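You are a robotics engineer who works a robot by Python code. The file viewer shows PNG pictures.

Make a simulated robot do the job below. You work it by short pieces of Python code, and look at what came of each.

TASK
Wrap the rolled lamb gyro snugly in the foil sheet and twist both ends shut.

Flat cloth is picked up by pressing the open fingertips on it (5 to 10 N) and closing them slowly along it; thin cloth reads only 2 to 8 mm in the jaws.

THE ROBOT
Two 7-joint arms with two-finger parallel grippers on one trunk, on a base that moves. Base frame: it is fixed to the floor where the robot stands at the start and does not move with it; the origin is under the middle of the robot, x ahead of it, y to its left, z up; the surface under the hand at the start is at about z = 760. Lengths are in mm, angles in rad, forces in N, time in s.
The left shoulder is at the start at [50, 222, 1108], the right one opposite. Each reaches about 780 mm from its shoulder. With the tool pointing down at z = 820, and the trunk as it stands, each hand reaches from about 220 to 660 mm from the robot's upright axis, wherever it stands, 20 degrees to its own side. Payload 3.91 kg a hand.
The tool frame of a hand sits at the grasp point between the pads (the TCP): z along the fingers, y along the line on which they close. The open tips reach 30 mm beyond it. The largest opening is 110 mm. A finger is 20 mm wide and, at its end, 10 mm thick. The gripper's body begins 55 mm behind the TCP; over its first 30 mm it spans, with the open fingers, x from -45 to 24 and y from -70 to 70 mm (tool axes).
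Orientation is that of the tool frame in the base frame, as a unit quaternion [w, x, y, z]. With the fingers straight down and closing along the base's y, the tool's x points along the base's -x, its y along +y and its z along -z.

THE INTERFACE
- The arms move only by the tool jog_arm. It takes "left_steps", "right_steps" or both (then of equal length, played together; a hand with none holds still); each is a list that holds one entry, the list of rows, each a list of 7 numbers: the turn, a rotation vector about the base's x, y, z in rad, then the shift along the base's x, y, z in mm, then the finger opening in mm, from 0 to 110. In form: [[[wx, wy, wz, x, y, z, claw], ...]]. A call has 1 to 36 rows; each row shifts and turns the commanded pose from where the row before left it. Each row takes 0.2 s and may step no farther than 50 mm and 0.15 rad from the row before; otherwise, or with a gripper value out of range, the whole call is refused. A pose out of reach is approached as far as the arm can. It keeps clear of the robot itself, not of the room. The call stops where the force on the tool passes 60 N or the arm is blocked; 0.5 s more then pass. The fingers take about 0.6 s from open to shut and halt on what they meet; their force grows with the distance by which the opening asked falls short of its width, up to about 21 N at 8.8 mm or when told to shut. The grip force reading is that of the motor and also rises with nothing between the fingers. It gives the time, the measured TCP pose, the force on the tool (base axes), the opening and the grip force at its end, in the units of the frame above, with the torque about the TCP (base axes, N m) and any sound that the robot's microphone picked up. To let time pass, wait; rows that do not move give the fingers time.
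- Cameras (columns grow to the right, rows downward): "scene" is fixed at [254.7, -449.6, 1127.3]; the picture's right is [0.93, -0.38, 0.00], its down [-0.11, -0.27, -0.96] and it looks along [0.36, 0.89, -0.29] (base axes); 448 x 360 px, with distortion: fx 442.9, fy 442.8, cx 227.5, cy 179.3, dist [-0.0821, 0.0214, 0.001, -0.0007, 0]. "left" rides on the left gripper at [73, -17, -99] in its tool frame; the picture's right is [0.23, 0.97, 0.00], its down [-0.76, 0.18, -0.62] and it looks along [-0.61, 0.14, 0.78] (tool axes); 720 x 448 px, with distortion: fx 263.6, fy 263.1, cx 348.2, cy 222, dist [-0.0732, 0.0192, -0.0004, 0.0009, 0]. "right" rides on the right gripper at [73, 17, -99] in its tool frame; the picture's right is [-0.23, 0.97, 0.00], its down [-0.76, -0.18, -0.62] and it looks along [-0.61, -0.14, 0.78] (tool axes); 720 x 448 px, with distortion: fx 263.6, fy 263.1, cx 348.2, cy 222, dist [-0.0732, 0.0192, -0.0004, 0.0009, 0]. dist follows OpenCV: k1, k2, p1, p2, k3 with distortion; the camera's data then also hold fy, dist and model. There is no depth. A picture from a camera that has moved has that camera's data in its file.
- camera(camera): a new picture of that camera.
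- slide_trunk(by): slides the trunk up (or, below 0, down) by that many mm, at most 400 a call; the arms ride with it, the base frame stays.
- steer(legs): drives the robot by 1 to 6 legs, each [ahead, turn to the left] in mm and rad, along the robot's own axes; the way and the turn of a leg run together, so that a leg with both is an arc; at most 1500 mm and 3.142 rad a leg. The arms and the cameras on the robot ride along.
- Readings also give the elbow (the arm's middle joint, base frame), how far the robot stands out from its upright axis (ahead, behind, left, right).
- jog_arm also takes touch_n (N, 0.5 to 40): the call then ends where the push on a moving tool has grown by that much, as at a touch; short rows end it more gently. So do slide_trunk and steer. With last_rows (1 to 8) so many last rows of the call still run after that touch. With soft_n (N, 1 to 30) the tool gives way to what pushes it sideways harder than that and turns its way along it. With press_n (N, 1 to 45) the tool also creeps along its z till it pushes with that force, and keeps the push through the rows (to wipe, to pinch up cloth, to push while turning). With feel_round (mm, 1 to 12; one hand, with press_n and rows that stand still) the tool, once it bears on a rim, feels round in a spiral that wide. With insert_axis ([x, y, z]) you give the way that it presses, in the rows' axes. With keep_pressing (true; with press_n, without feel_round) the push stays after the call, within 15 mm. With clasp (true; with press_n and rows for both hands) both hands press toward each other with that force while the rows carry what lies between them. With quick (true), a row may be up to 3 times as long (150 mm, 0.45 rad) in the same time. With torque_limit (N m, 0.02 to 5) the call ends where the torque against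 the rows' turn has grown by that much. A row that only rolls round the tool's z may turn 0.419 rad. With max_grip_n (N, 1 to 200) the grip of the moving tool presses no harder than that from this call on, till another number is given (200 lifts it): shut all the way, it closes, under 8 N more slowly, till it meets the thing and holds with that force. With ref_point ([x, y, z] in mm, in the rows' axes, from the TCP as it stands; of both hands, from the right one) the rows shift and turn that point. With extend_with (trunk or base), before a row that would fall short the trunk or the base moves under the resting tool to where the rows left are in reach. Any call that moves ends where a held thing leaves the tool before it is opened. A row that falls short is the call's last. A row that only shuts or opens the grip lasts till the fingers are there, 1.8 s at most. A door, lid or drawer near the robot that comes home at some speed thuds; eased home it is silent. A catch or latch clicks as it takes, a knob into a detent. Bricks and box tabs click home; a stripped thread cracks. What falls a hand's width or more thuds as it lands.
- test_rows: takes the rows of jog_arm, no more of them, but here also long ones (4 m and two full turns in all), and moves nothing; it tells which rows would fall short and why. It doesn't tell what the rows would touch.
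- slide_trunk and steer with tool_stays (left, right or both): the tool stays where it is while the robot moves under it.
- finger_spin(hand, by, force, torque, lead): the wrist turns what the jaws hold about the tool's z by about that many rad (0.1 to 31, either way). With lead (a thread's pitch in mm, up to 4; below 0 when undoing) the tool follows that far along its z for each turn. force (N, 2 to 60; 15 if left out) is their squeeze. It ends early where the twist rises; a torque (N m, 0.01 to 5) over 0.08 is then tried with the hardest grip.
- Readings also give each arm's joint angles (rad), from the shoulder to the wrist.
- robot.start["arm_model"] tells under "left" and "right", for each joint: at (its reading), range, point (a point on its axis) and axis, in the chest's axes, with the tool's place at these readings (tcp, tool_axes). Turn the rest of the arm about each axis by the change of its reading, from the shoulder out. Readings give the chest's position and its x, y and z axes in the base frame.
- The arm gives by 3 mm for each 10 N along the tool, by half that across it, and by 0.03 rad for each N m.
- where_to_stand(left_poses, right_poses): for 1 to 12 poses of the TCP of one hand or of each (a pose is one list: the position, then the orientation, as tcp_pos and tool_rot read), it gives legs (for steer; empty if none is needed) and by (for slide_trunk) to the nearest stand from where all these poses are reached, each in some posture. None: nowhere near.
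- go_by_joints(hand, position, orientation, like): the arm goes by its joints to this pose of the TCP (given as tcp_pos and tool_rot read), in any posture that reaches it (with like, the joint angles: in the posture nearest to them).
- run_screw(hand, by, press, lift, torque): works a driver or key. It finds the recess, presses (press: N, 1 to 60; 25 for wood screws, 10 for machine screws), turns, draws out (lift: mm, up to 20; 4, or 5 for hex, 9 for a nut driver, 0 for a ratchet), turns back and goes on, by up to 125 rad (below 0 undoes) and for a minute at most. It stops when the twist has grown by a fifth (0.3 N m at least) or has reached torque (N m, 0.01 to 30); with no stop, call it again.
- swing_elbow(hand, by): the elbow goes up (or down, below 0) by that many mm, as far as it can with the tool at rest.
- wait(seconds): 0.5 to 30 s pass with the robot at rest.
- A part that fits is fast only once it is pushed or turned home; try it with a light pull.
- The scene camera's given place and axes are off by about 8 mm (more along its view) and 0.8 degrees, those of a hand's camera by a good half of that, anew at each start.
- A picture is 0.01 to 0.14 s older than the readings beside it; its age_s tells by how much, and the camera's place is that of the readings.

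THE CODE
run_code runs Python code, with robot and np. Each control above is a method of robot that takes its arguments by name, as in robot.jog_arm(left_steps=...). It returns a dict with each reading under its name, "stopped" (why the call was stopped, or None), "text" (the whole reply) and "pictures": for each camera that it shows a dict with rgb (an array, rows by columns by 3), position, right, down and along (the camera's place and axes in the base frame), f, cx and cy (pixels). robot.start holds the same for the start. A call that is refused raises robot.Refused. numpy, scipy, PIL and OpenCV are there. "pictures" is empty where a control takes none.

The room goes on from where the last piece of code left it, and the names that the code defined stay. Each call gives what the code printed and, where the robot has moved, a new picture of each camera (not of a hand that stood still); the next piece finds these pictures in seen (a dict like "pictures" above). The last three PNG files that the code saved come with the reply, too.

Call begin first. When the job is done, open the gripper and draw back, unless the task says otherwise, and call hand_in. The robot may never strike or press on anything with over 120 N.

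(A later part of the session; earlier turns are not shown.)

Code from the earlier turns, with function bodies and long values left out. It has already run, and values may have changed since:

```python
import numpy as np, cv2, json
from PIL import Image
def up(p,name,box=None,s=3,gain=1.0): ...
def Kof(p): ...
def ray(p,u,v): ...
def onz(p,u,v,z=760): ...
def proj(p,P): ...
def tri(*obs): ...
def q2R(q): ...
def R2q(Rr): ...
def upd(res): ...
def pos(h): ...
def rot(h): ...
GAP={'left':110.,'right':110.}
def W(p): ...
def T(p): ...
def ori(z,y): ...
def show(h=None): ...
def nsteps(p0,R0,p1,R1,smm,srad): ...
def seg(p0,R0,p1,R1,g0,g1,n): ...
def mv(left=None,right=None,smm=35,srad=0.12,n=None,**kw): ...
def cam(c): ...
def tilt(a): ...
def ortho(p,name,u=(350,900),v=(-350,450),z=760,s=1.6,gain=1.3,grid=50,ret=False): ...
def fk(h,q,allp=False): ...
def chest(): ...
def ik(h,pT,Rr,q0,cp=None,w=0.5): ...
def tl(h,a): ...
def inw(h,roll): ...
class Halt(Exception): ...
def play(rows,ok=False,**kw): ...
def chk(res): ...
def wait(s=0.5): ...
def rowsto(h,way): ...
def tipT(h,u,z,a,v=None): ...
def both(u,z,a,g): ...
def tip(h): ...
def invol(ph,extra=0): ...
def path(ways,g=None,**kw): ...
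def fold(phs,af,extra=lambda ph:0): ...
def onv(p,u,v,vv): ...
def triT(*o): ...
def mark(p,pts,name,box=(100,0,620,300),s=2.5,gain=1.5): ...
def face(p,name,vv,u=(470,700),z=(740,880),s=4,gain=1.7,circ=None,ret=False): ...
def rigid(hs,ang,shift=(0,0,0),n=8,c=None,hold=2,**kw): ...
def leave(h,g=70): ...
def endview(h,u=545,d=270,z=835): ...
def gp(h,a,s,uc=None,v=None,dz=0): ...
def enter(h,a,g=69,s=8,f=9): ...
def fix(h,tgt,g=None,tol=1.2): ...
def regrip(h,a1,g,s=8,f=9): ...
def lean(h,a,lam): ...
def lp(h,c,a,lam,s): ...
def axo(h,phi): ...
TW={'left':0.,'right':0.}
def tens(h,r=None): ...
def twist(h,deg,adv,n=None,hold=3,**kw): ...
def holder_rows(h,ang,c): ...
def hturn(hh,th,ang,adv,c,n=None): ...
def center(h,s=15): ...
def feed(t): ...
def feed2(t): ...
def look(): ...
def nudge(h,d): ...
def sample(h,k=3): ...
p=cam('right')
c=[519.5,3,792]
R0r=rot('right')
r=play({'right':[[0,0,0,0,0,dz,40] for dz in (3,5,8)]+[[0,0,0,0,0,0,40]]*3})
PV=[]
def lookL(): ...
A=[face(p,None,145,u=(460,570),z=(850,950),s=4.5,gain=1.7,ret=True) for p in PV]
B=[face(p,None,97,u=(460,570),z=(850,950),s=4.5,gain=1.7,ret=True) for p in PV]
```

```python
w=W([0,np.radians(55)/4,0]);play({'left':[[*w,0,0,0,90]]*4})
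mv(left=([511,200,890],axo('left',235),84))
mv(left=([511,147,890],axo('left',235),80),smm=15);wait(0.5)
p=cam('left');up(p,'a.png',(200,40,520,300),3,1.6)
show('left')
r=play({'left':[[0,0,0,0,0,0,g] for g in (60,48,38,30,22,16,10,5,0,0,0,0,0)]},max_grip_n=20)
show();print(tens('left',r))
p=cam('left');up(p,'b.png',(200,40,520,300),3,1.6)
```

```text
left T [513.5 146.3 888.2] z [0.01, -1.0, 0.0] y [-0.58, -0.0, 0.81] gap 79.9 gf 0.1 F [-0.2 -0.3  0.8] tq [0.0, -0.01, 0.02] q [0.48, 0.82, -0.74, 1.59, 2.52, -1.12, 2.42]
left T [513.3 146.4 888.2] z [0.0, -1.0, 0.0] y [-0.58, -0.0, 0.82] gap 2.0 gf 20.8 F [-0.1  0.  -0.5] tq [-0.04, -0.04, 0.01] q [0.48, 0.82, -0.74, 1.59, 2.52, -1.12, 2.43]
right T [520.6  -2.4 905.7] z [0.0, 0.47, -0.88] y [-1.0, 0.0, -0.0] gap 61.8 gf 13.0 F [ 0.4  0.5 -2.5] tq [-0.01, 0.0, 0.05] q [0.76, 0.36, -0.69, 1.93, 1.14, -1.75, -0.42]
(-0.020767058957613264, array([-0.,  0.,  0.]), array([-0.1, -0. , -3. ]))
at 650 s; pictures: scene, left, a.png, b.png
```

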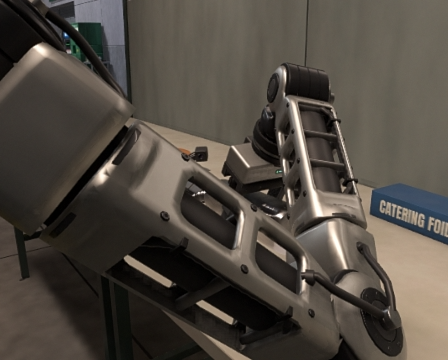

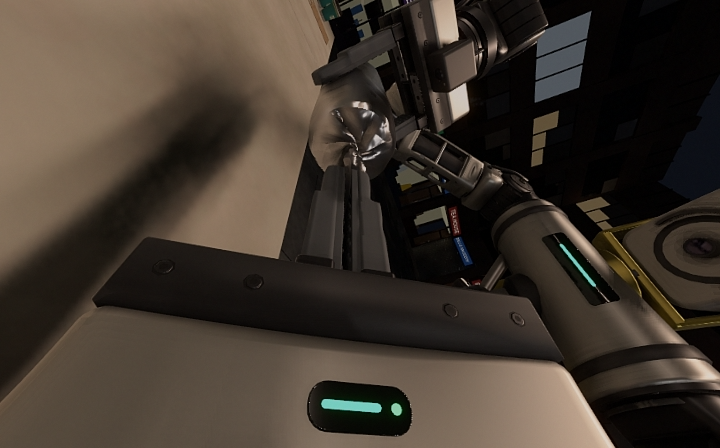

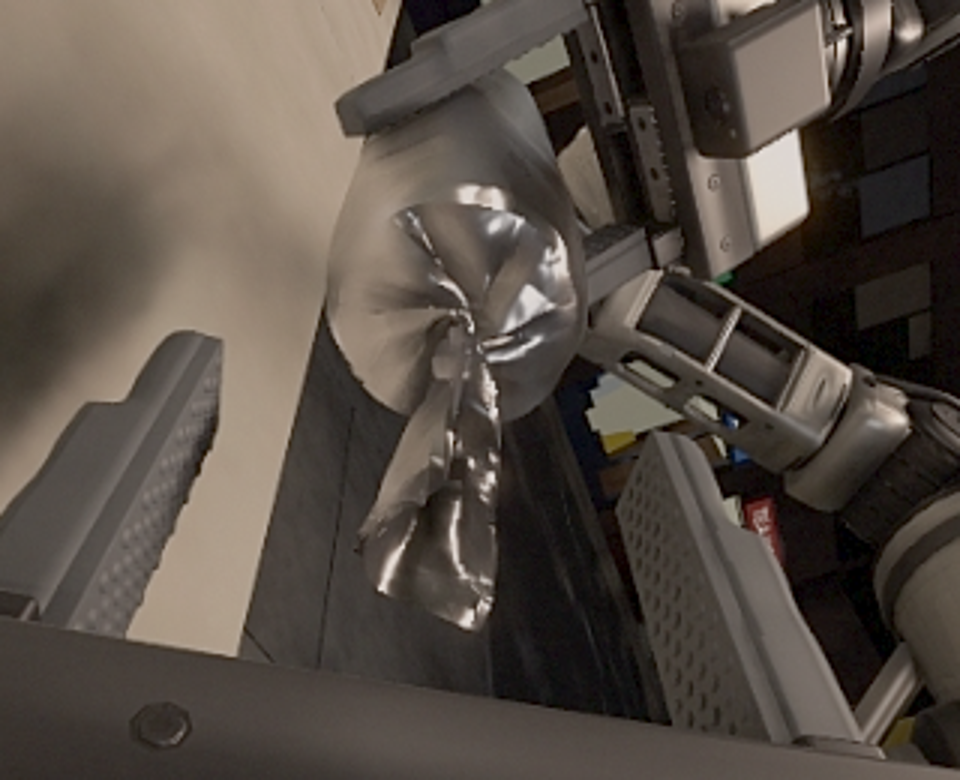

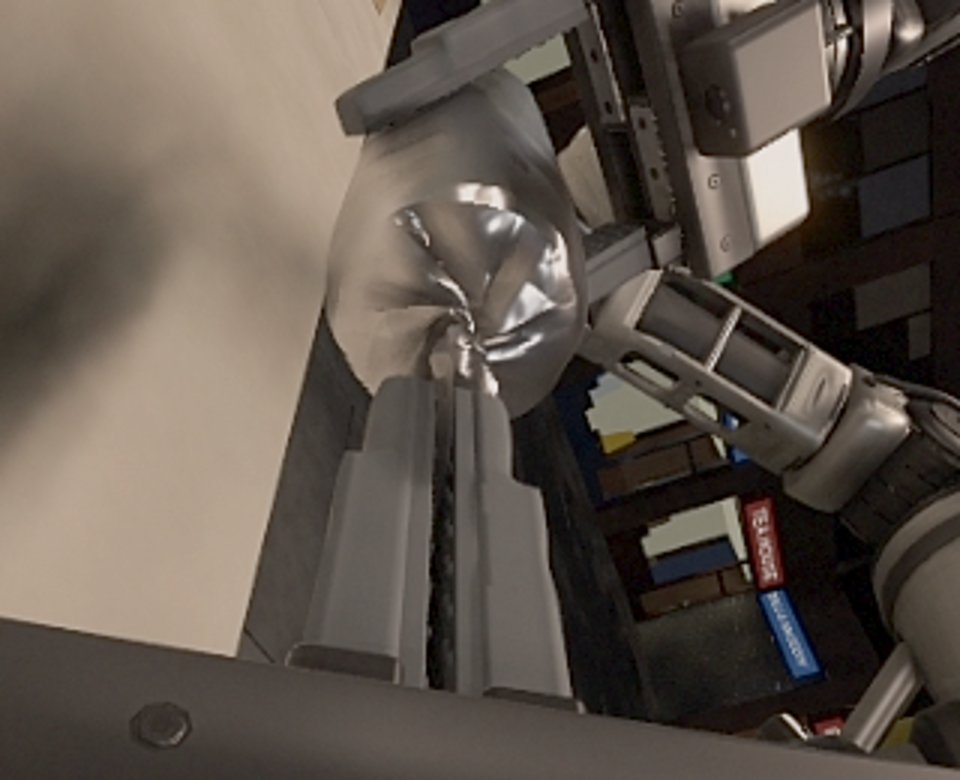

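```python
TW['left']=545
t,a,b=nudge('left',[3,2,4.5])
t,a,b=nudge('left',[3,2,4.5])
for i in range(8):
    if t>2.2: break
    t,a,b=nudge('left',[0,2.0 if t<0.8 else 1.2,0])
p=cam('left');up(p,'b.png',(270,60,430,220),6,1.6)
```

```text
[516.7 117.1 894.4] t -0.18 [-0.1  0.2  0.1] [ 0.3 -0.1 -2.8]
[519.2 119.3 898.5] t -0.08 [-0.6  0.  -0.4] [ 0.2 -0.2 -2.4]
[518.  122.6 899.1] t 0.50 [ 0.1 -0.3 -0.6] [ 0.6  0.7 -2.8]
[518.5 125.  898. ] t 0.70 [-0.4 -0.8 -0.2] [ 0.4  0.6 -2.9]
[518.7 126.2 898. ] t 1.10 [-0.4 -1.2 -0.1] [ 0.3  1.  -2.1]
[518.1 128.2 896.5] t 1.55 [-0.7 -1.6 -0.2] [ 0.4  1.5 -2.5]
[517.6 130.  898.3] t 1.91 [-0.4 -1.8  0. ] [ 0.5  2.1 -2.7]
[516.8 130.5 896.9] t 1.86 [-0.4 -1.8 -0.2] [ 0.2  1.9 -3. ]
[519.  131.1 896.1] t 1.72 [-0.6 -1.8 -0.3] [ 0.1  1.7 -2.6]
[518.7 132.1 897.8] t 2.46 [-0.6 -2.5  0.1] [ 0.5  2.4 -2.4]
at 661 s; pictures: scene, left, b.png
```

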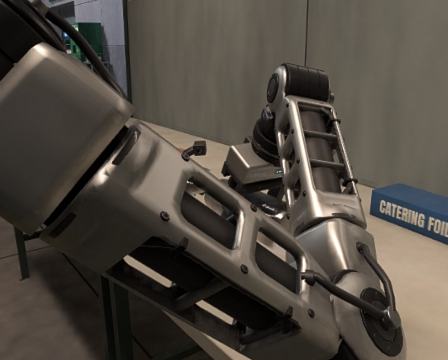

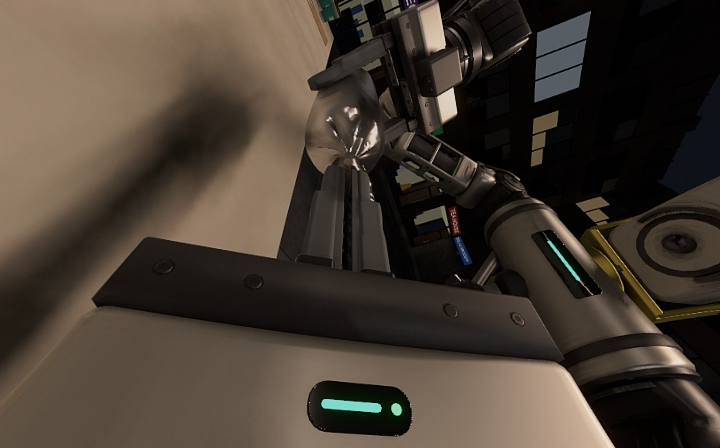

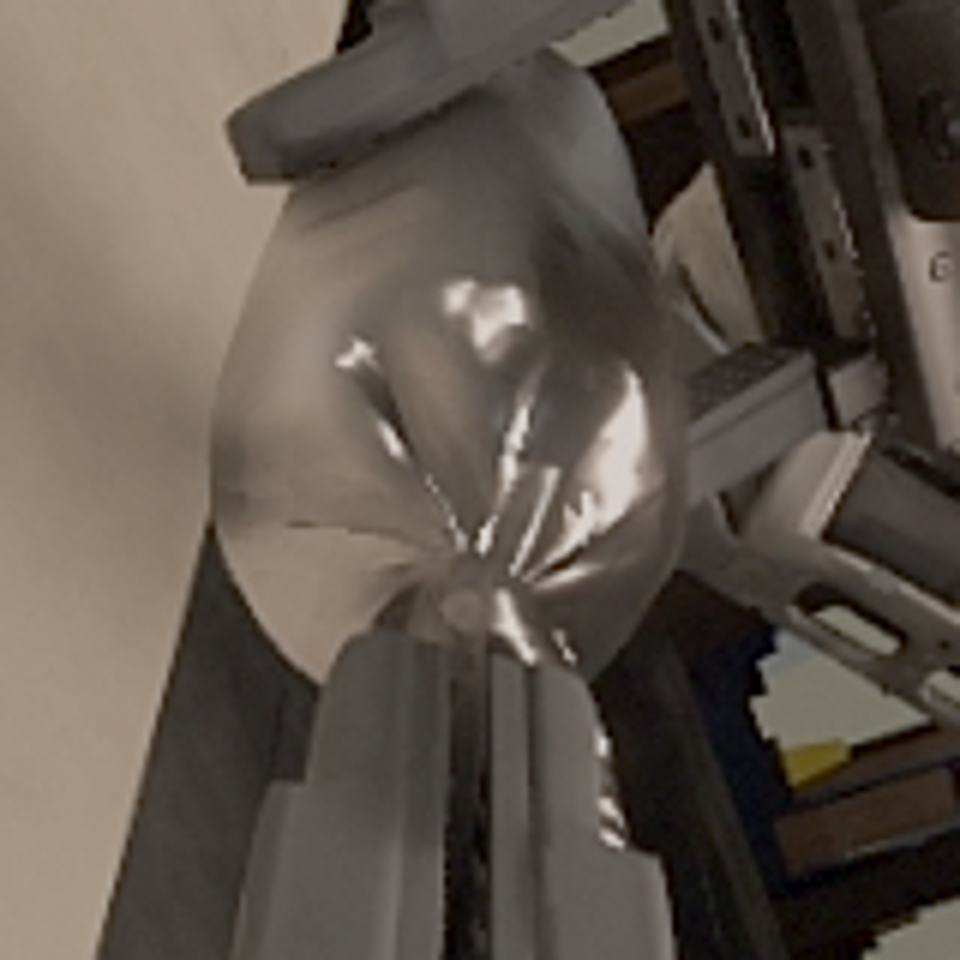

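```python
sample('left')
for i in range(5):
    t=twist('left',20,0,hold=2);t=sample('left')
    if t>5.0: break
p=cam('left');up(p,'b.png',(270,60,430,220),6,1.6)
```

```text
mean t 2.23 tq own 0.005 other 0.003 [-0.6 -2.2  1.2]
left tw 565 tip [518.8 132.1 897.6] tension 2.4 [-0.5 -2.4  0. ] [ 0.3  2.5 -2.5] tq [0.04, 0.02, -0.03] gap 2.0 q7 2.126
   mean t 2.16 tq own 0.001 other -0.035 [-0.3 -2.2  1.1]
left tw 585 tip [518.3 132.1 895.9] tension 2.2 [-0.2 -2.3 -0.1] [-0.5  2.1 -2.5] tq [0.04, 0.03, -0.02] gap 2.0 q7 1.812
   mean t 2.48 tq own 0.016 other -0.017 [-0.2 -2.5  1.1]
left tw 605 tip [518.9 133.6 896.8] tension 2.7 [-0.  -3.1 -0.3] [-0.3  2.4 -2.7] tq [0.02, 0.04, -0.02] gap 2.0 q7 1.511
   mean t 2.88 tq own 0.012 other -0.014 [ 0.2 -2.9  1. ]
left tw 625 tip [519.7 131.8 897.5] tension 2.7 [ 0.6 -2.8 -0.5] [-0.2  2.6 -2.9] tq [0.04, 0.02, 0.02] gap 2.0 q7 1.18
   mean t 2.54 tq own 0.020 other -0.020 [ 0.7 -2.5  0.9]
left tw 645 tip [517.4 131.8 898.5] tension 2.3 [ 0.7 -2.4 -0.3] [-0.8  2.2 -2.6] tq [-0.02, 0.01, 0.07] gap 2.0 q7 0.864
   mean t 2.10 tq own 0.017 other -0.013 [ 0.8 -2.1  1.1]
at 675 s; pictures: scene, left, b.png
```

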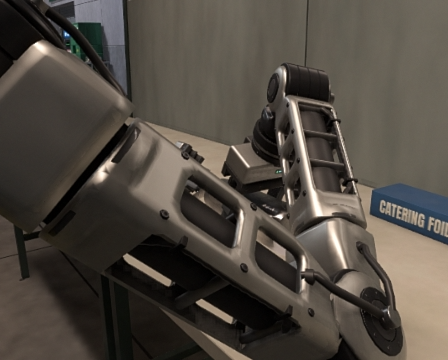

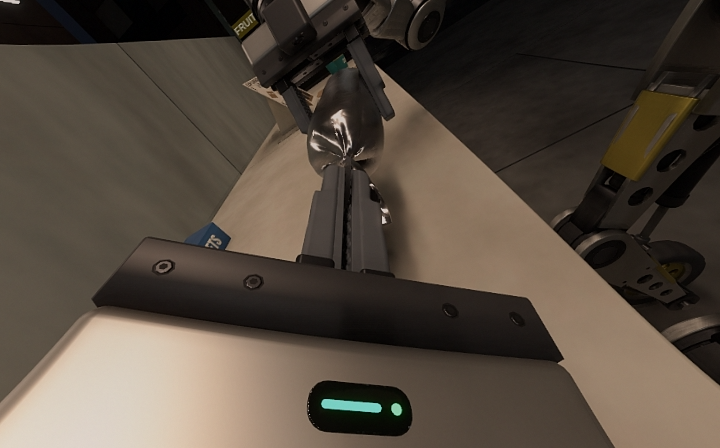

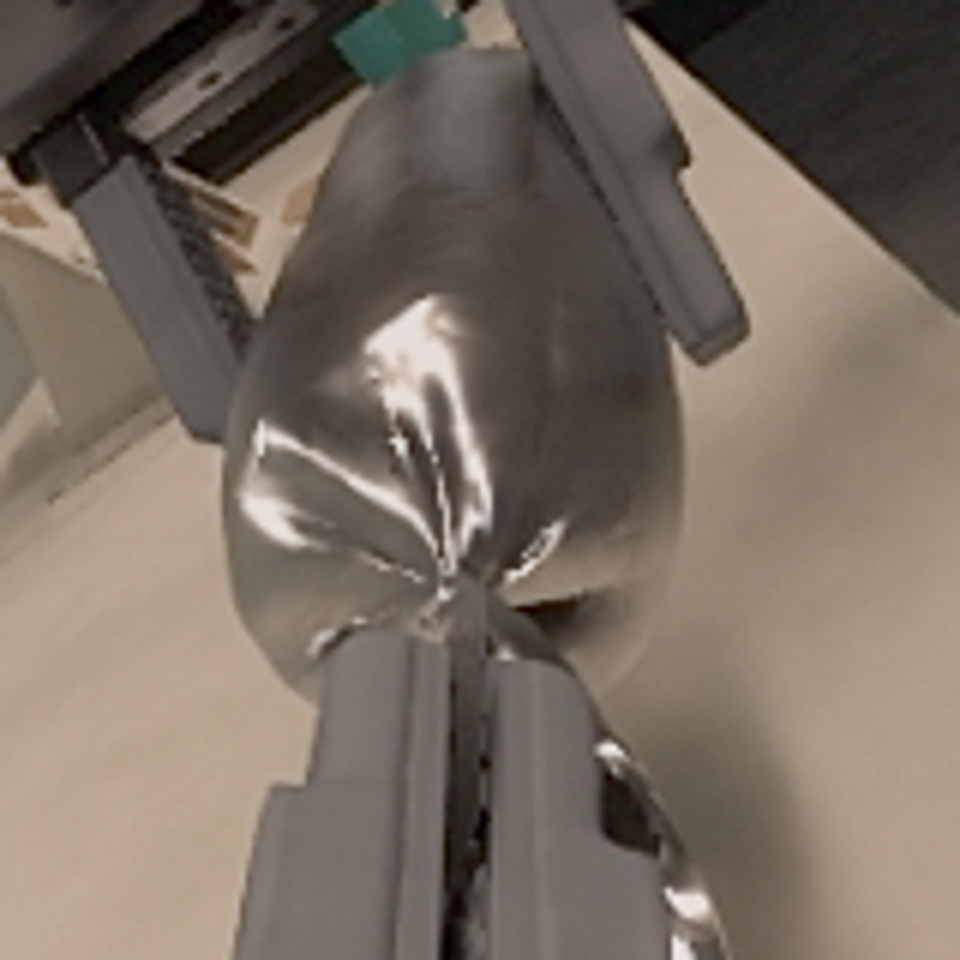

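```python
r=play({'left':[[0,0,0,*W([0.7,-2,-0.7]),0]]*3+[[0,0,0,0,0,0,0]]*3});print(tens('left',r))
play({'left':[[0,0,0,0,0,0,g] for g in (4,7,10,13,13,13)]})
r=play({'left':[[0,0,0,*W([0,8,0]),13]]*5+[[0,0,0,0,0,0,13]]*2})
show()
r=play({'left':[[0,0,0,*W([0,4,0]),g] for g in (16,30,50,70,80)]+[[0,0,0,0,0,0,90]]*2})
PV=[];lookL()
for ang in (-65,-70):
    w=W([0,np.radians(ang)/4,0]);play({'left':[[*w,0,0,0,90]]*4});lookL()
show()
A=[face(p,None,150,u=(460,570),z=(850,950),s=4.5,gain=1.7,ret=True) for p in PV]
B=[face(p,None,103,u=(460,570),z=(850,950),s=4.5,gain=1.7,ret=True) for p in PV]
Image.fromarray(np.vstack([np.hstack(A),np.hstack(B)])).save('a.png')
```

```text
(-0.03778564882670348, array([-0.1,  0. , -0.3]), array([-0., -0., -3.]))
left T [520.7 198.4 894.7] z [0.0, -1.0, 0.0] y [-0.7, -0.0, -0.71] gap 13.0 gf 0.0 F [ 0.2 -0.4 -0.6] tq [-0.02, 0.0, -0.02] q [0.33, 0.68, -0.34, 1.49, 2.3, -1.41, 0.83]
right T [520.4  -1.8 906.1] z [0.0, 0.47, -0.88] y [-1.0, 0.0, -0.0] gap 61.8 gf 12.4 F [ 0.1  0.6 -2.6] tq [0.03, -0.01, -0.01] q [0.76, 0.36, -0.69, 1.93, 1.14, -1.75, -0.42]
left T [520.3 217.8 893.8] z [-0.01, -1.0, -0.0] y [1.0, -0.01, 0.01] gap 89.7 gf 0.1 F [-0.3  0.1  0.3] tq [-0.02, -0.03, -0.02] q [0.29, 0.43, 0.03, 1.46, 2.01, -1.71, -1.38]
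right T [520.4  -1.8 906.1] z [0.0, 0.47, -0.88] y [-1.0, 0.0, -0.0] gap 61.8 gf 12.8 F [ 0.6  0.2 -2.6] tq [0.01, 0.01, 0.02] q [0.76, 0.36, -0.69, 1.93, 1.14, -1.75, -0.42]
at 685 s; pictures: scene, left, a.png
```

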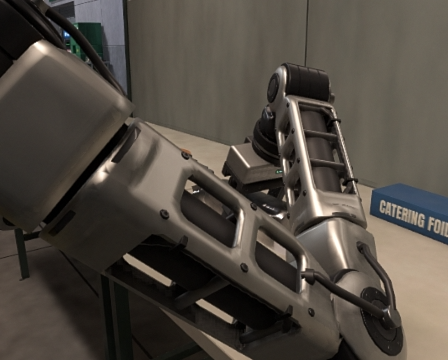

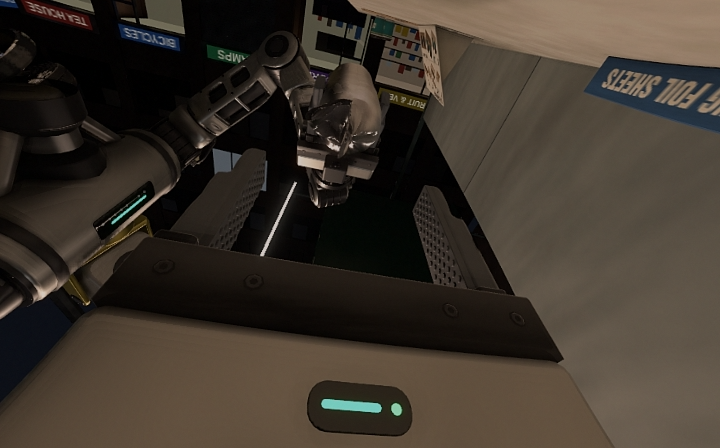

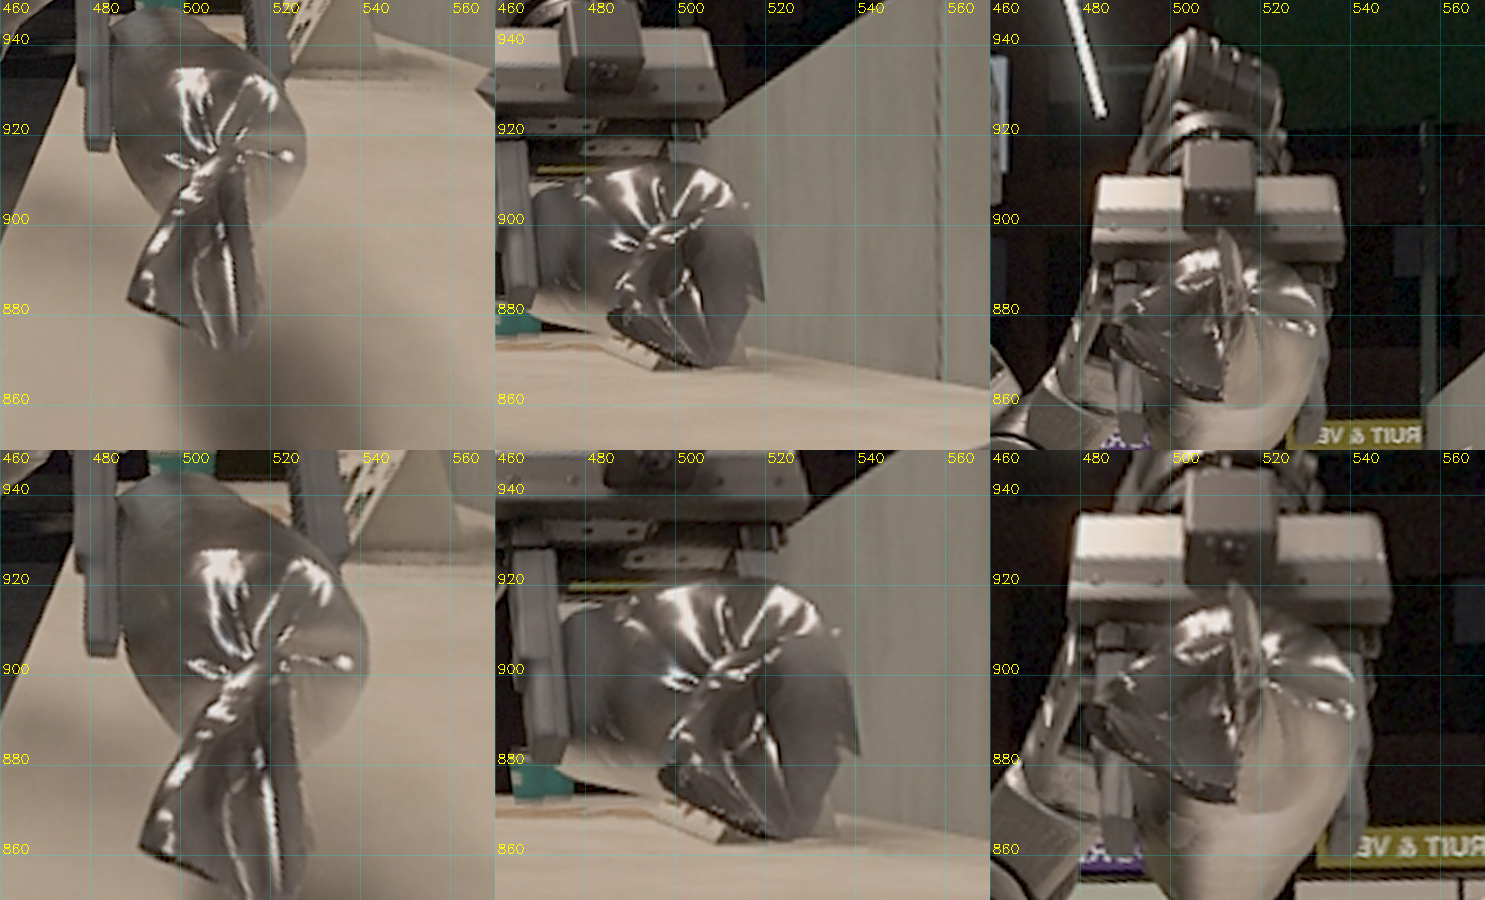

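```python
mv(left=([525,245,950],lean('left',0,35)[1],30),smm=30,srad=0.13)
Rd=ori([0,0,-1],[0,1,0])
way=[([560,200,985],ori([0,-0.2,-1],[0.6,0.8,0])),([583,128,960],Rd),([582,126,867],Rd)]
print(robot.test_rows(left_steps=[rowsto('left',way)])['text'])
```

```text
every row is in reach
at 687 s; pictures: scene, left
```

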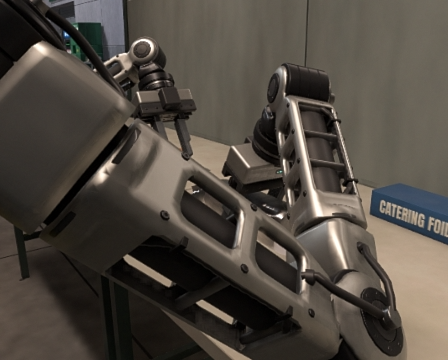

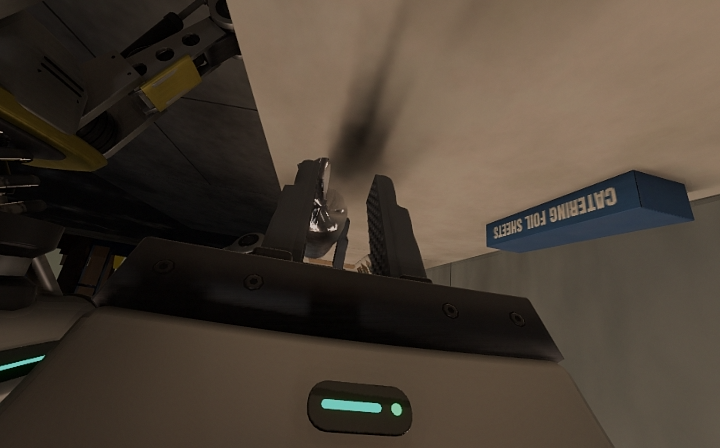

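```python
mv(left=(*way[0],24),smm=30,srad=0.14)
mv(left=(*way[1],24),smm=30,srad=0.14)
mv(left=([583,127,902],Rd,24),smm=15);wait(0.5)
show()
p=cam('left');up(p,'a.png',(200,0,560,250),3.5,1.7)
```

```text
left T [581.5 125.9 900.5] z [0.0, -0.0, -1.0] y [0.0, 1.0, -0.0] gap 23.8 gf 0.1 F [ 0.2 -0.4  0.7] tq [-0.01, 0.0, 0.0] q [1.39, 0.46, -1.37, 1.56, 1.4, -1.68, 1.02]
right T [521.1  -2.2 905.3] z [0.0, 0.47, -0.88] y [-1.0, -0.0, -0.0] gap 61.8 gf 12.2 F [ 0.1  0.5 -3.1] tq [0.02, 0.01, 0.0] q [0.77, 0.36, -0.69, 1.93, 1.14, -1.76, -0.42]
at 693 s; pictures: scene, left, a.png
```

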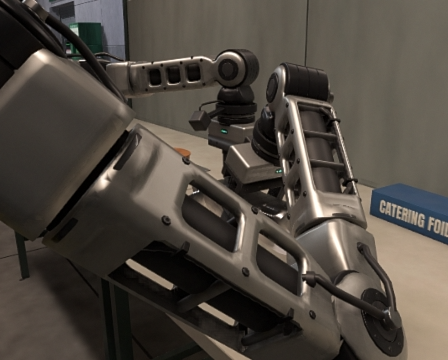

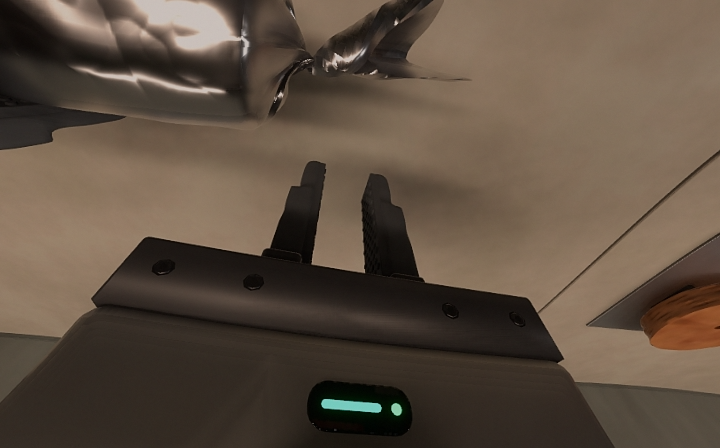

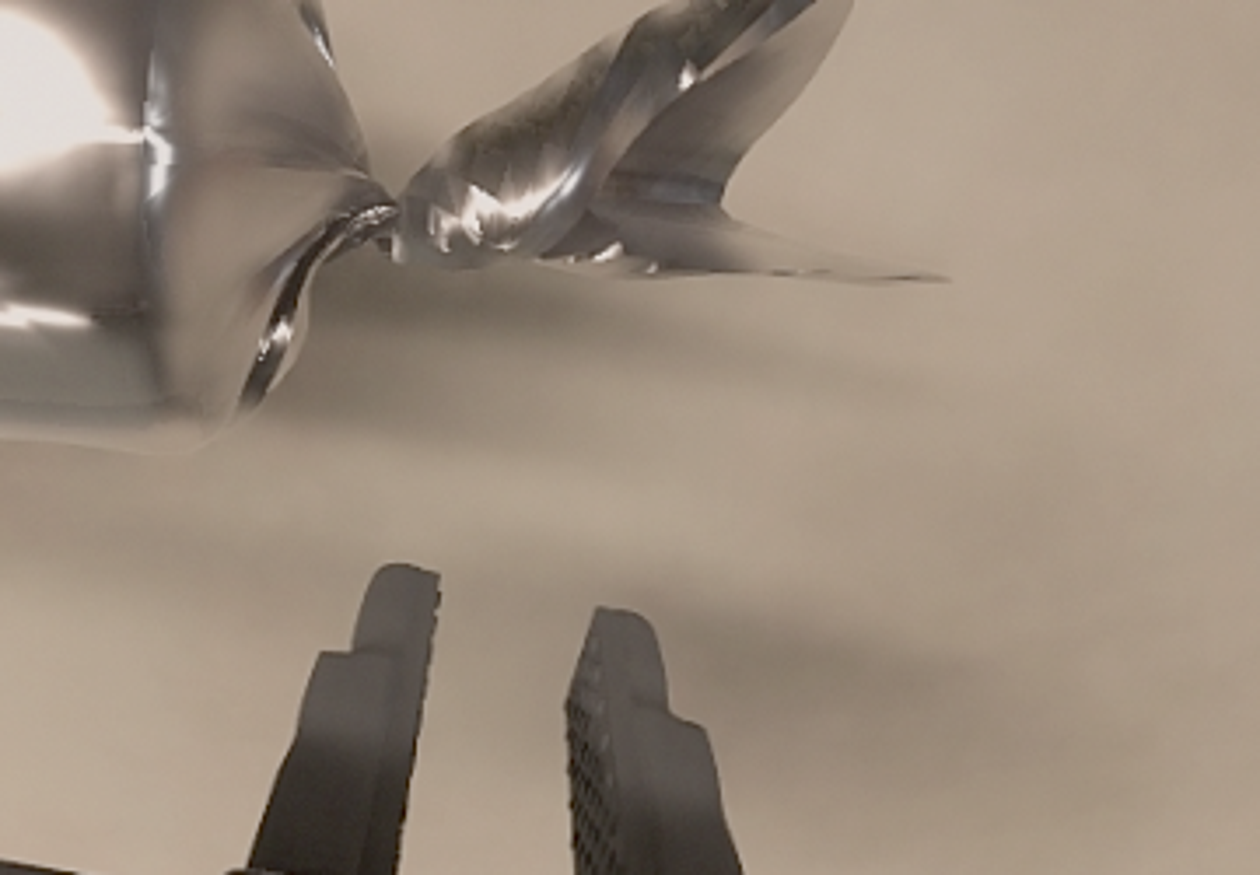

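```python
mv(left=([582,127,872],Rd,24),smm=10,touch_n=3,ok=True);wait(0.5)
show()
ims=[cam('left') for i in range(4)]
p=dict(ims[0]);p['rgb']=np.mean([q['rgb'] for q in ims],0).astype(np.uint8)
up(p,'a.png',(230,10,430,150),7,1.8)
```

```text
left T [582.5 126.4 873.8] z [0.0, -0.0, -1.0] y [0.0, 1.0, -0.0] gap 23.8 gf 0.1 F [-0.5  0.1 -0.3] tq [0.01, -0.01, 0.01] q [1.34, 0.45, -1.39, 1.55, 1.36, -1.64, 1.01]
right T [521.1  -2.1 905.3] z [0.0, 0.47, -0.88] y [-1.0, -0.0, -0.0] gap 61.8 gf 12.5 F [ 0.1 -0.  -3.5] tq [0.01, 0.01, 0.0] q [0.77, 0.36, -0.69, 1.93, 1.14, -1.76, -0.42]
at 695 s; pictures: scene, left, a.png
```

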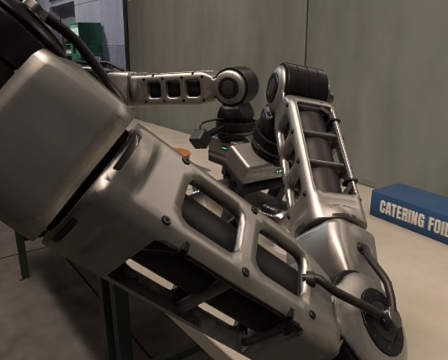

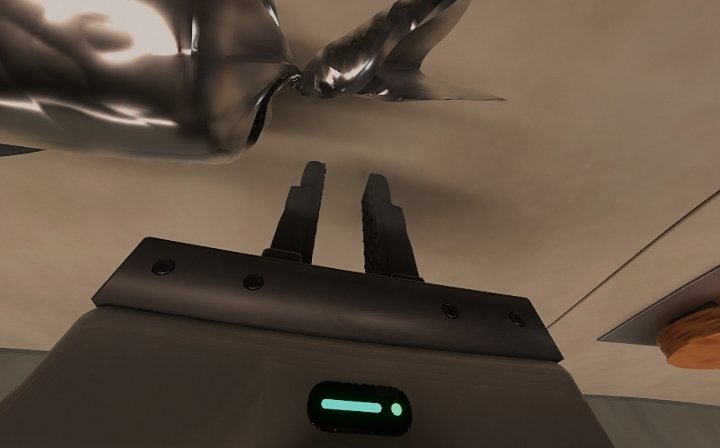

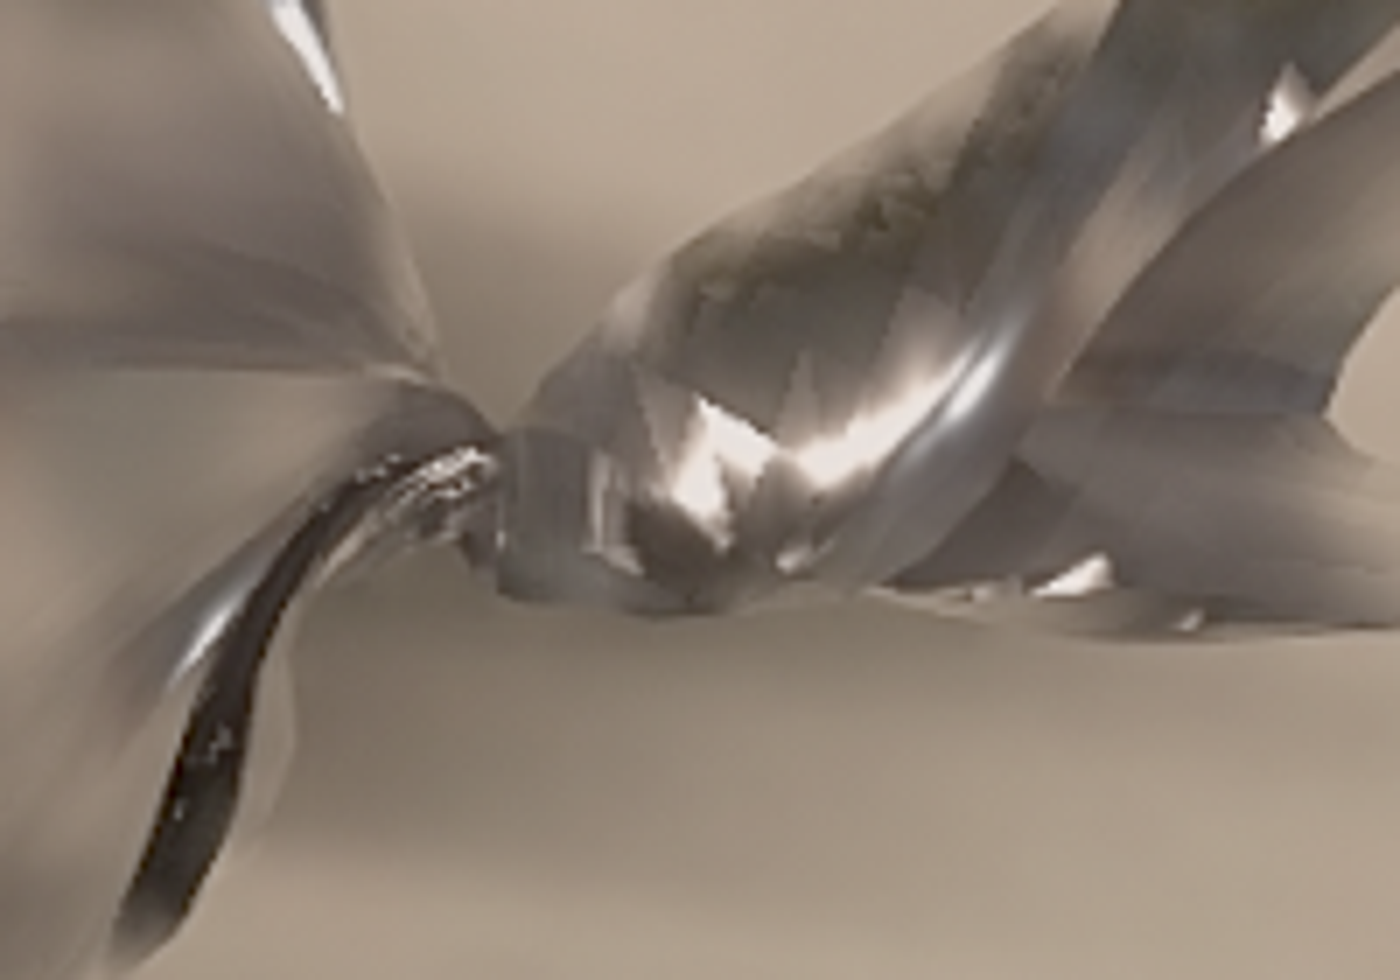

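```python
mv(left=([584,128,960],Rd,24),smm=20)
mv(left=(*way[0],24),smm=30,srad=0.14)
mv(left=([525,250,950],lean('left',0,35)[1],60),smm=30,srad=0.14)
mv(left=([505,232,900],axo('left',0),100),smm=30,srad=0.14)
w=W([0,np.radians(125)/7,0]);play({'left':[[*w,0,0,0,100]]*7})
mv(left=([490,215,915],None,100));wait(0.5)
p=cam('left');up(p,'a.png',(240,40,460,230),5,1.9)
show()
```

```text
left T [490.1 215.6 914.5] z [-0.01, -1.0, 0.0] y [-0.58, 0.0, -0.82] gap 99.3 gf 0.0 F [0.2 0.7 0.6] tq [0.01, -0.03, 0.02] q [0.35, 0.96, -0.54, 1.63, 2.58, -1.29, 0.54]
right T [521.1  -2.2 905.3] z [0.0, 0.47, -0.88] y [-1.0, -0.0, -0.0] gap 61.8 gf 12.3 F [ 0.4 -1.  -2.8] tq [0.01, -0.02, 0.01] q [0.77, 0.36, -0.69, 1.93, 1.13, -1.76, -0.42]
at 705 s; pictures: scene, left, a.png
```

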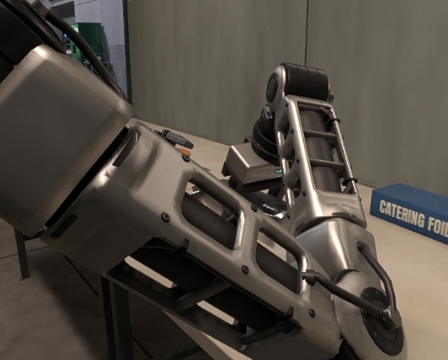

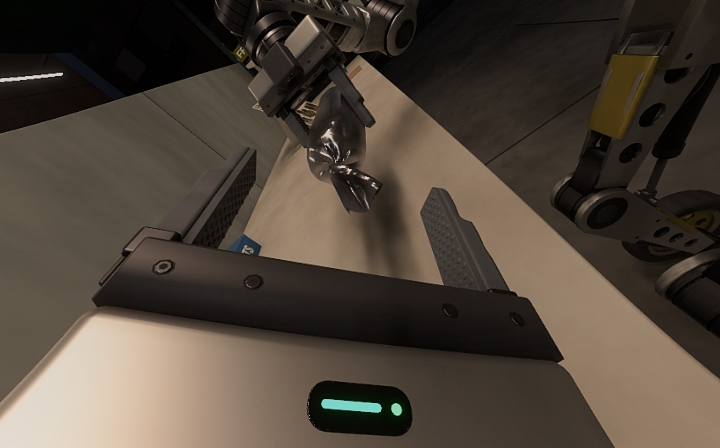

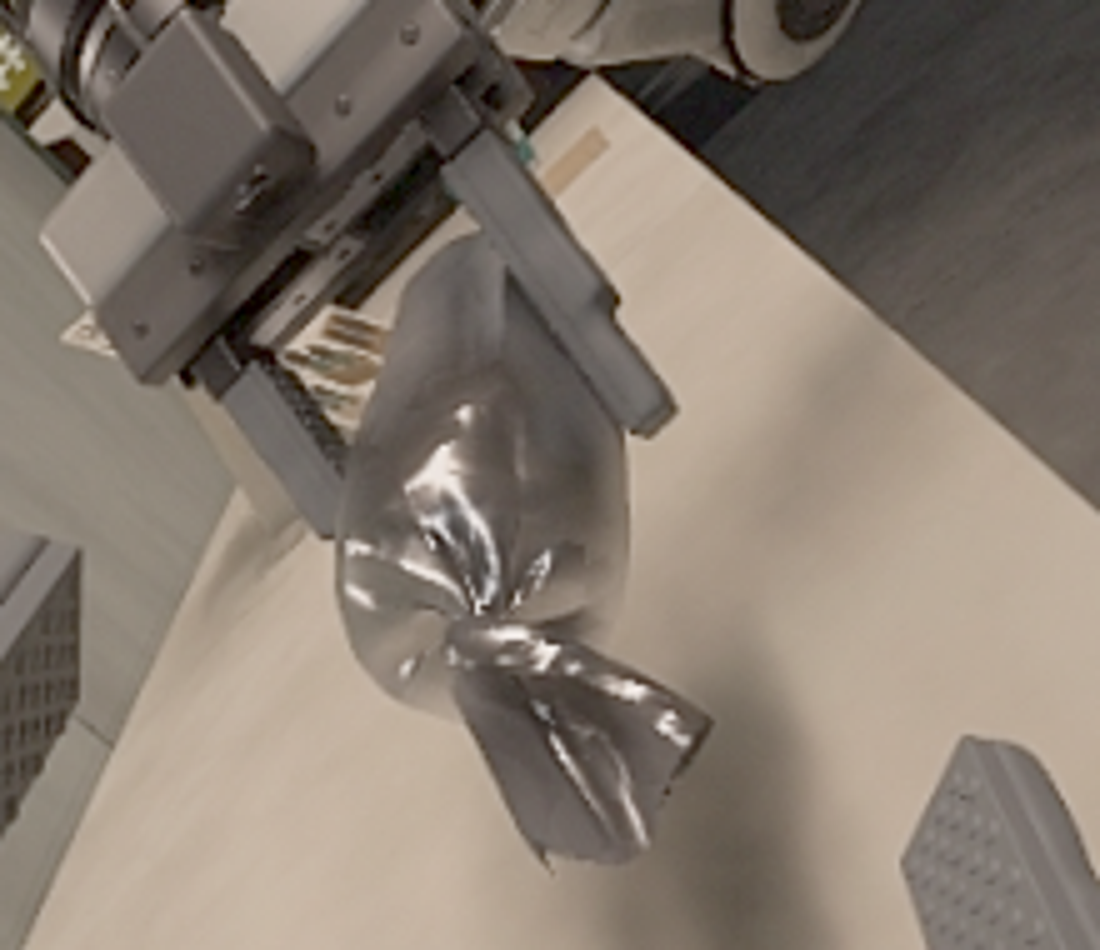

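```python
mv(left=([470,215,875],axo('left',58),108),smm=25,srad=0.14)
mv(left=([462,160,866],axo('left',58),108),smm=20);wait(0.5)
ims=[cam('left') for i in range(3)]
p=dict(ims[0]);p['rgb']=np.mean([q['rgb'] for q in ims],0).astype(np.uint8)
up(p,'a.png',(240,70,460,290),4.5,1.9)
show()
```

```text
left T [462.4 160.1 868.9] z [-0.0, -1.0, 0.0] y [0.53, -0.0, -0.85] gap 108.3 gf 0.1 F [ 0.5 -0.5 -0.4] tq [-0.01, 0.0, 0.02] q [0.12, 0.71, -0.35, 1.73, 2.27, -1.27, -0.55]
right T [521.1  -2.1 905.3] z [0.0, 0.47, -0.88] y [-1.0, -0.0, -0.0] gap 61.8 gf 12.1 F [-0.1  0.  -3. ] tq [-0.01, 0.0, 0.01] q [0.77, 0.36, -0.69, 1.93, 1.14, -1.76, -0.42]
at 709 s; pictures: scene, left, a.png
```

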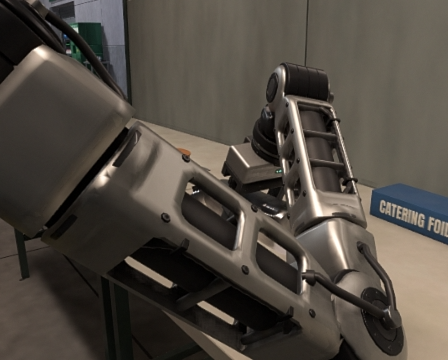

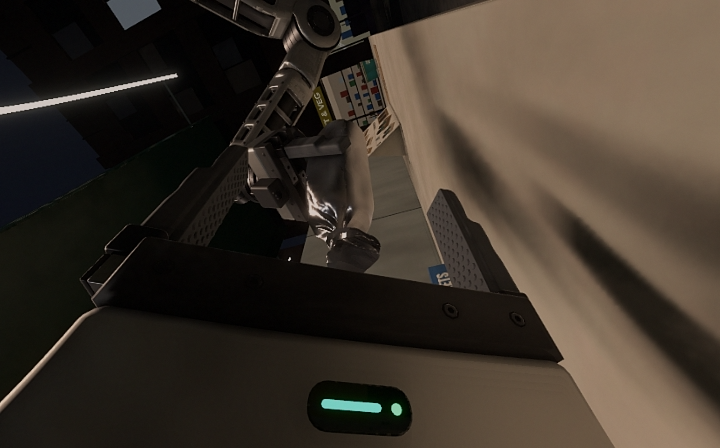

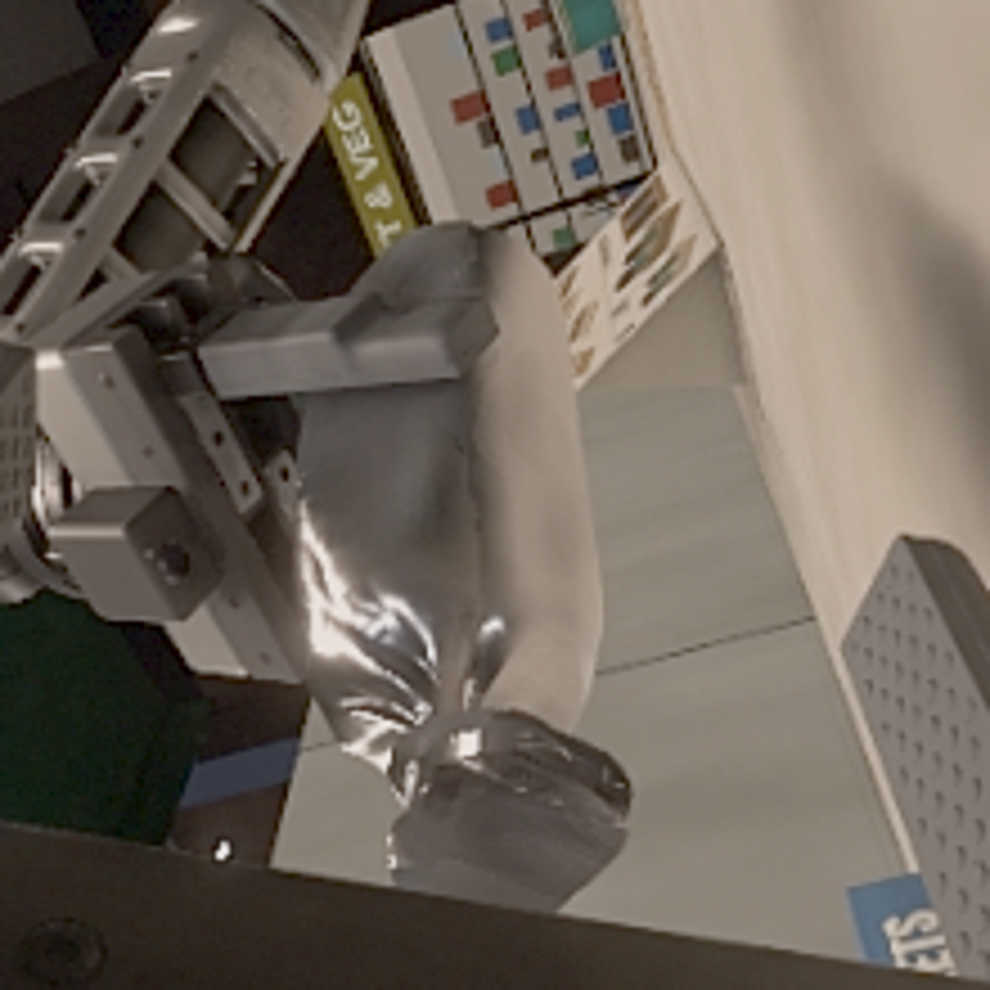

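```python
mv(left=([470,235,880],axo('left',58),90),smm=25)
mv(left=([505,250,920],axo('left',0),90),smm=25,srad=0.14)
mv(left=([535,240,915],lean('left',0,35)[1],100),right=([540,-2,818],R0r,None),smm=12,srad=0.12)
wait(0.5);show()
r=play({'right':[[0,0,0,0,0,-2.5,GAP['right']]]*8},ok=True,touch_n=2.0)
r=upd(robot.wait(seconds=0.6));print(T(r['right_mean force']),tip('right'))
p=cam('left');up(p,'a.png',(240,40,460,260),4.5,1.7)
```

```text
left T [535.2 241.5 914.9] z [0.01, -0.57, -0.82] y [1.0, 0.01, 0.0] gap 99.8 gf 0.0 F [-0.3 -0.6  0.2] tq [0.04, -0.01, 0.02] q [0.71, 0.82, -0.48, 1.76, 1.6, -1.67, -0.96]
right T [537.1  -3.7 818.5] z [-0.0, 0.47, -0.88] y [-1.0, 0.0, 0.0] gap 61.8 gf 13.1 F [-0.3  0.5 -2.9] tq [0.0, 0.03, -0.02] q [0.64, 0.39, -0.76, 1.78, 1.04, -1.56, -0.6]
[-0.4 -0.2 -0.9] [538.8  12.7 773.2]
at 718 s; pictures: scene, right, left, a.png
```

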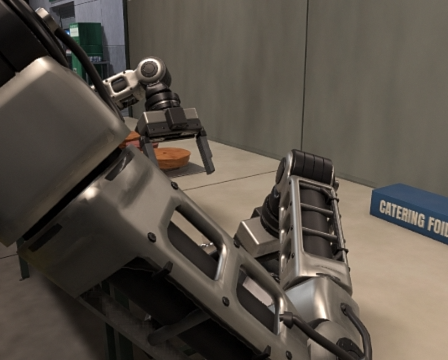

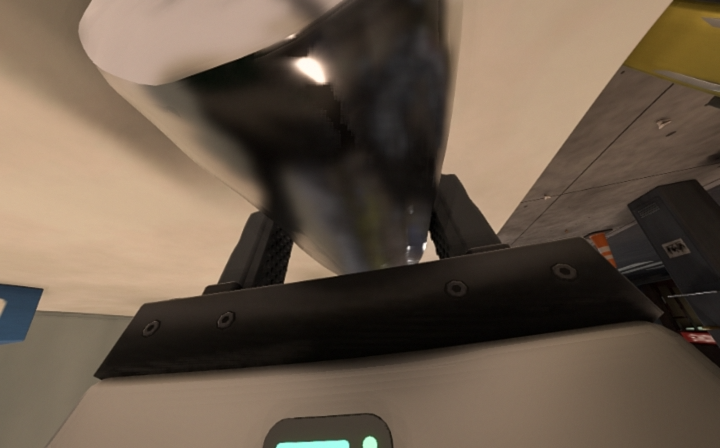

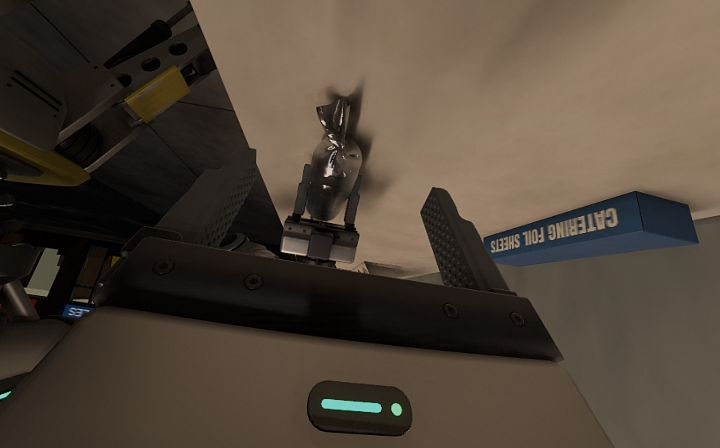

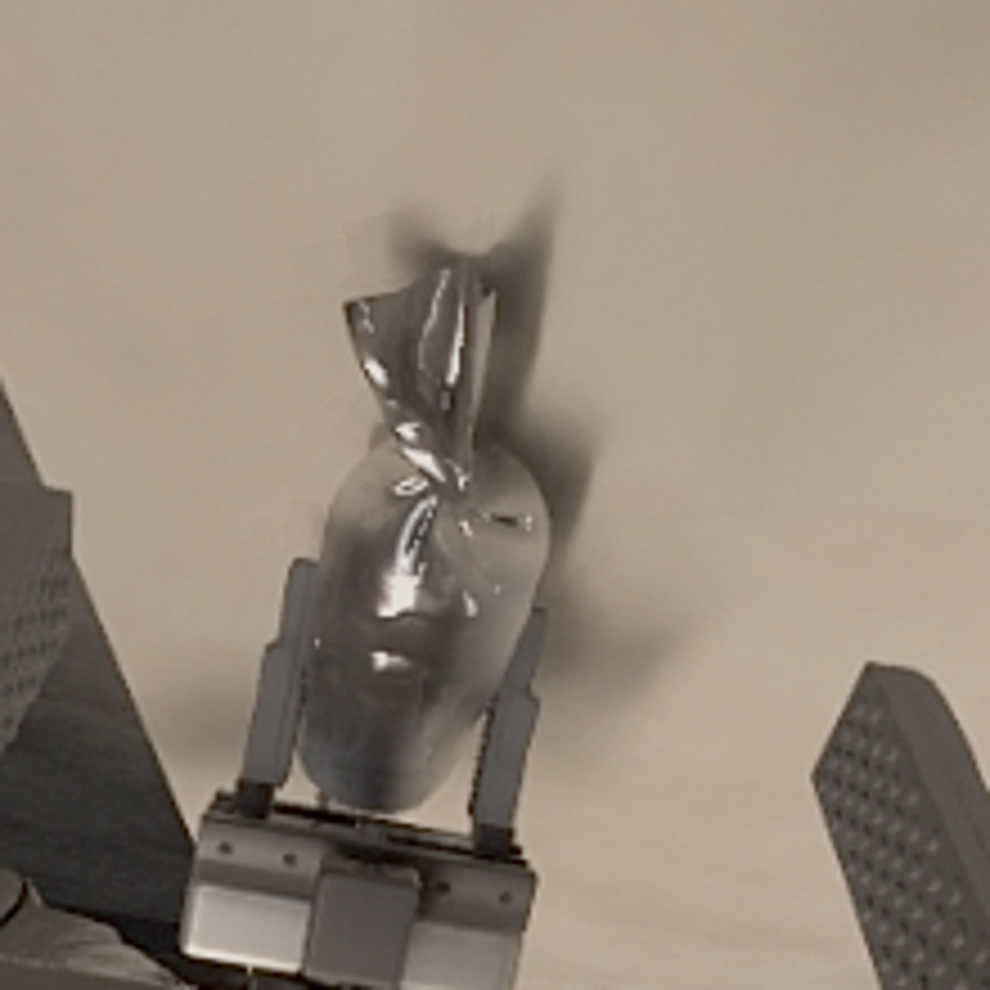

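```python
r=play({'right':[[0,0,0,0,0,-0.6,GAP['right']]]+[[0,0,0,0,0,0,GAP['right']]]*3});print(T(r['right_mean force']),tip('right'))
r=play({'right':[[0,0,0,0,0,0,g] for g in (62,64,66,68,70,72,72,76,82,88,88,88)]});print(T(r['right_mean force']))
p0=T(pos('right'));zt=T(rot('right').apply([0,0,1]))
path({'right':[(p0-zt*s+[0,0,s*0.25],R0r,90) for s in (8,20,40,60,80)]})
mv(right=([540,-125,935],lean('right',0,12)[1],100),left=([540,135,935],lean('left',0,12)[1],100),smm=25);wait(1.0)
pl=cam('left');pr=cam('right')
A=ortho(pl,None,u=(470,610),v=(-200,200),z=792,s=3.2,gain=1.6,grid=50,ret=True)
B=ortho(pr,None,u=(470,610),v=(-200,200),z=792,s=3.2,gain=1.4,grid=50,ret=True)
Image.fromarray(np.vstack([A,B])).save('a.png')
show()
```

```text
[-0.2  0.1 -0.8] [538.8  12.6 773.2]
[ 0.1  0.  -0. ]
left T [539.5 135.4 935.6] z [-0.0, -0.21, -0.98] y [1.0, 0.0, -0.0] gap 99.8 gf 0.1 F [-0.1 -0.5  0.8] tq [0.0, 0.02, 0.03] q [1.14, 0.56, -0.97, 1.8, 1.4, -1.81, -0.52]
right T [ 540.  -125.9  935.7] z [0.0, 0.21, -0.98] y [-1.0, 0.0, -0.0] gap 100.0 gf 0.1 F [-0.3  0.2  0.3] tq [0.0, 0.05, 0.01] q [1.07, 0.74, -0.89, 1.93, 1.42, -1.8, -0.47]
at 727 s; pictures: scene, right, left, a.png
```

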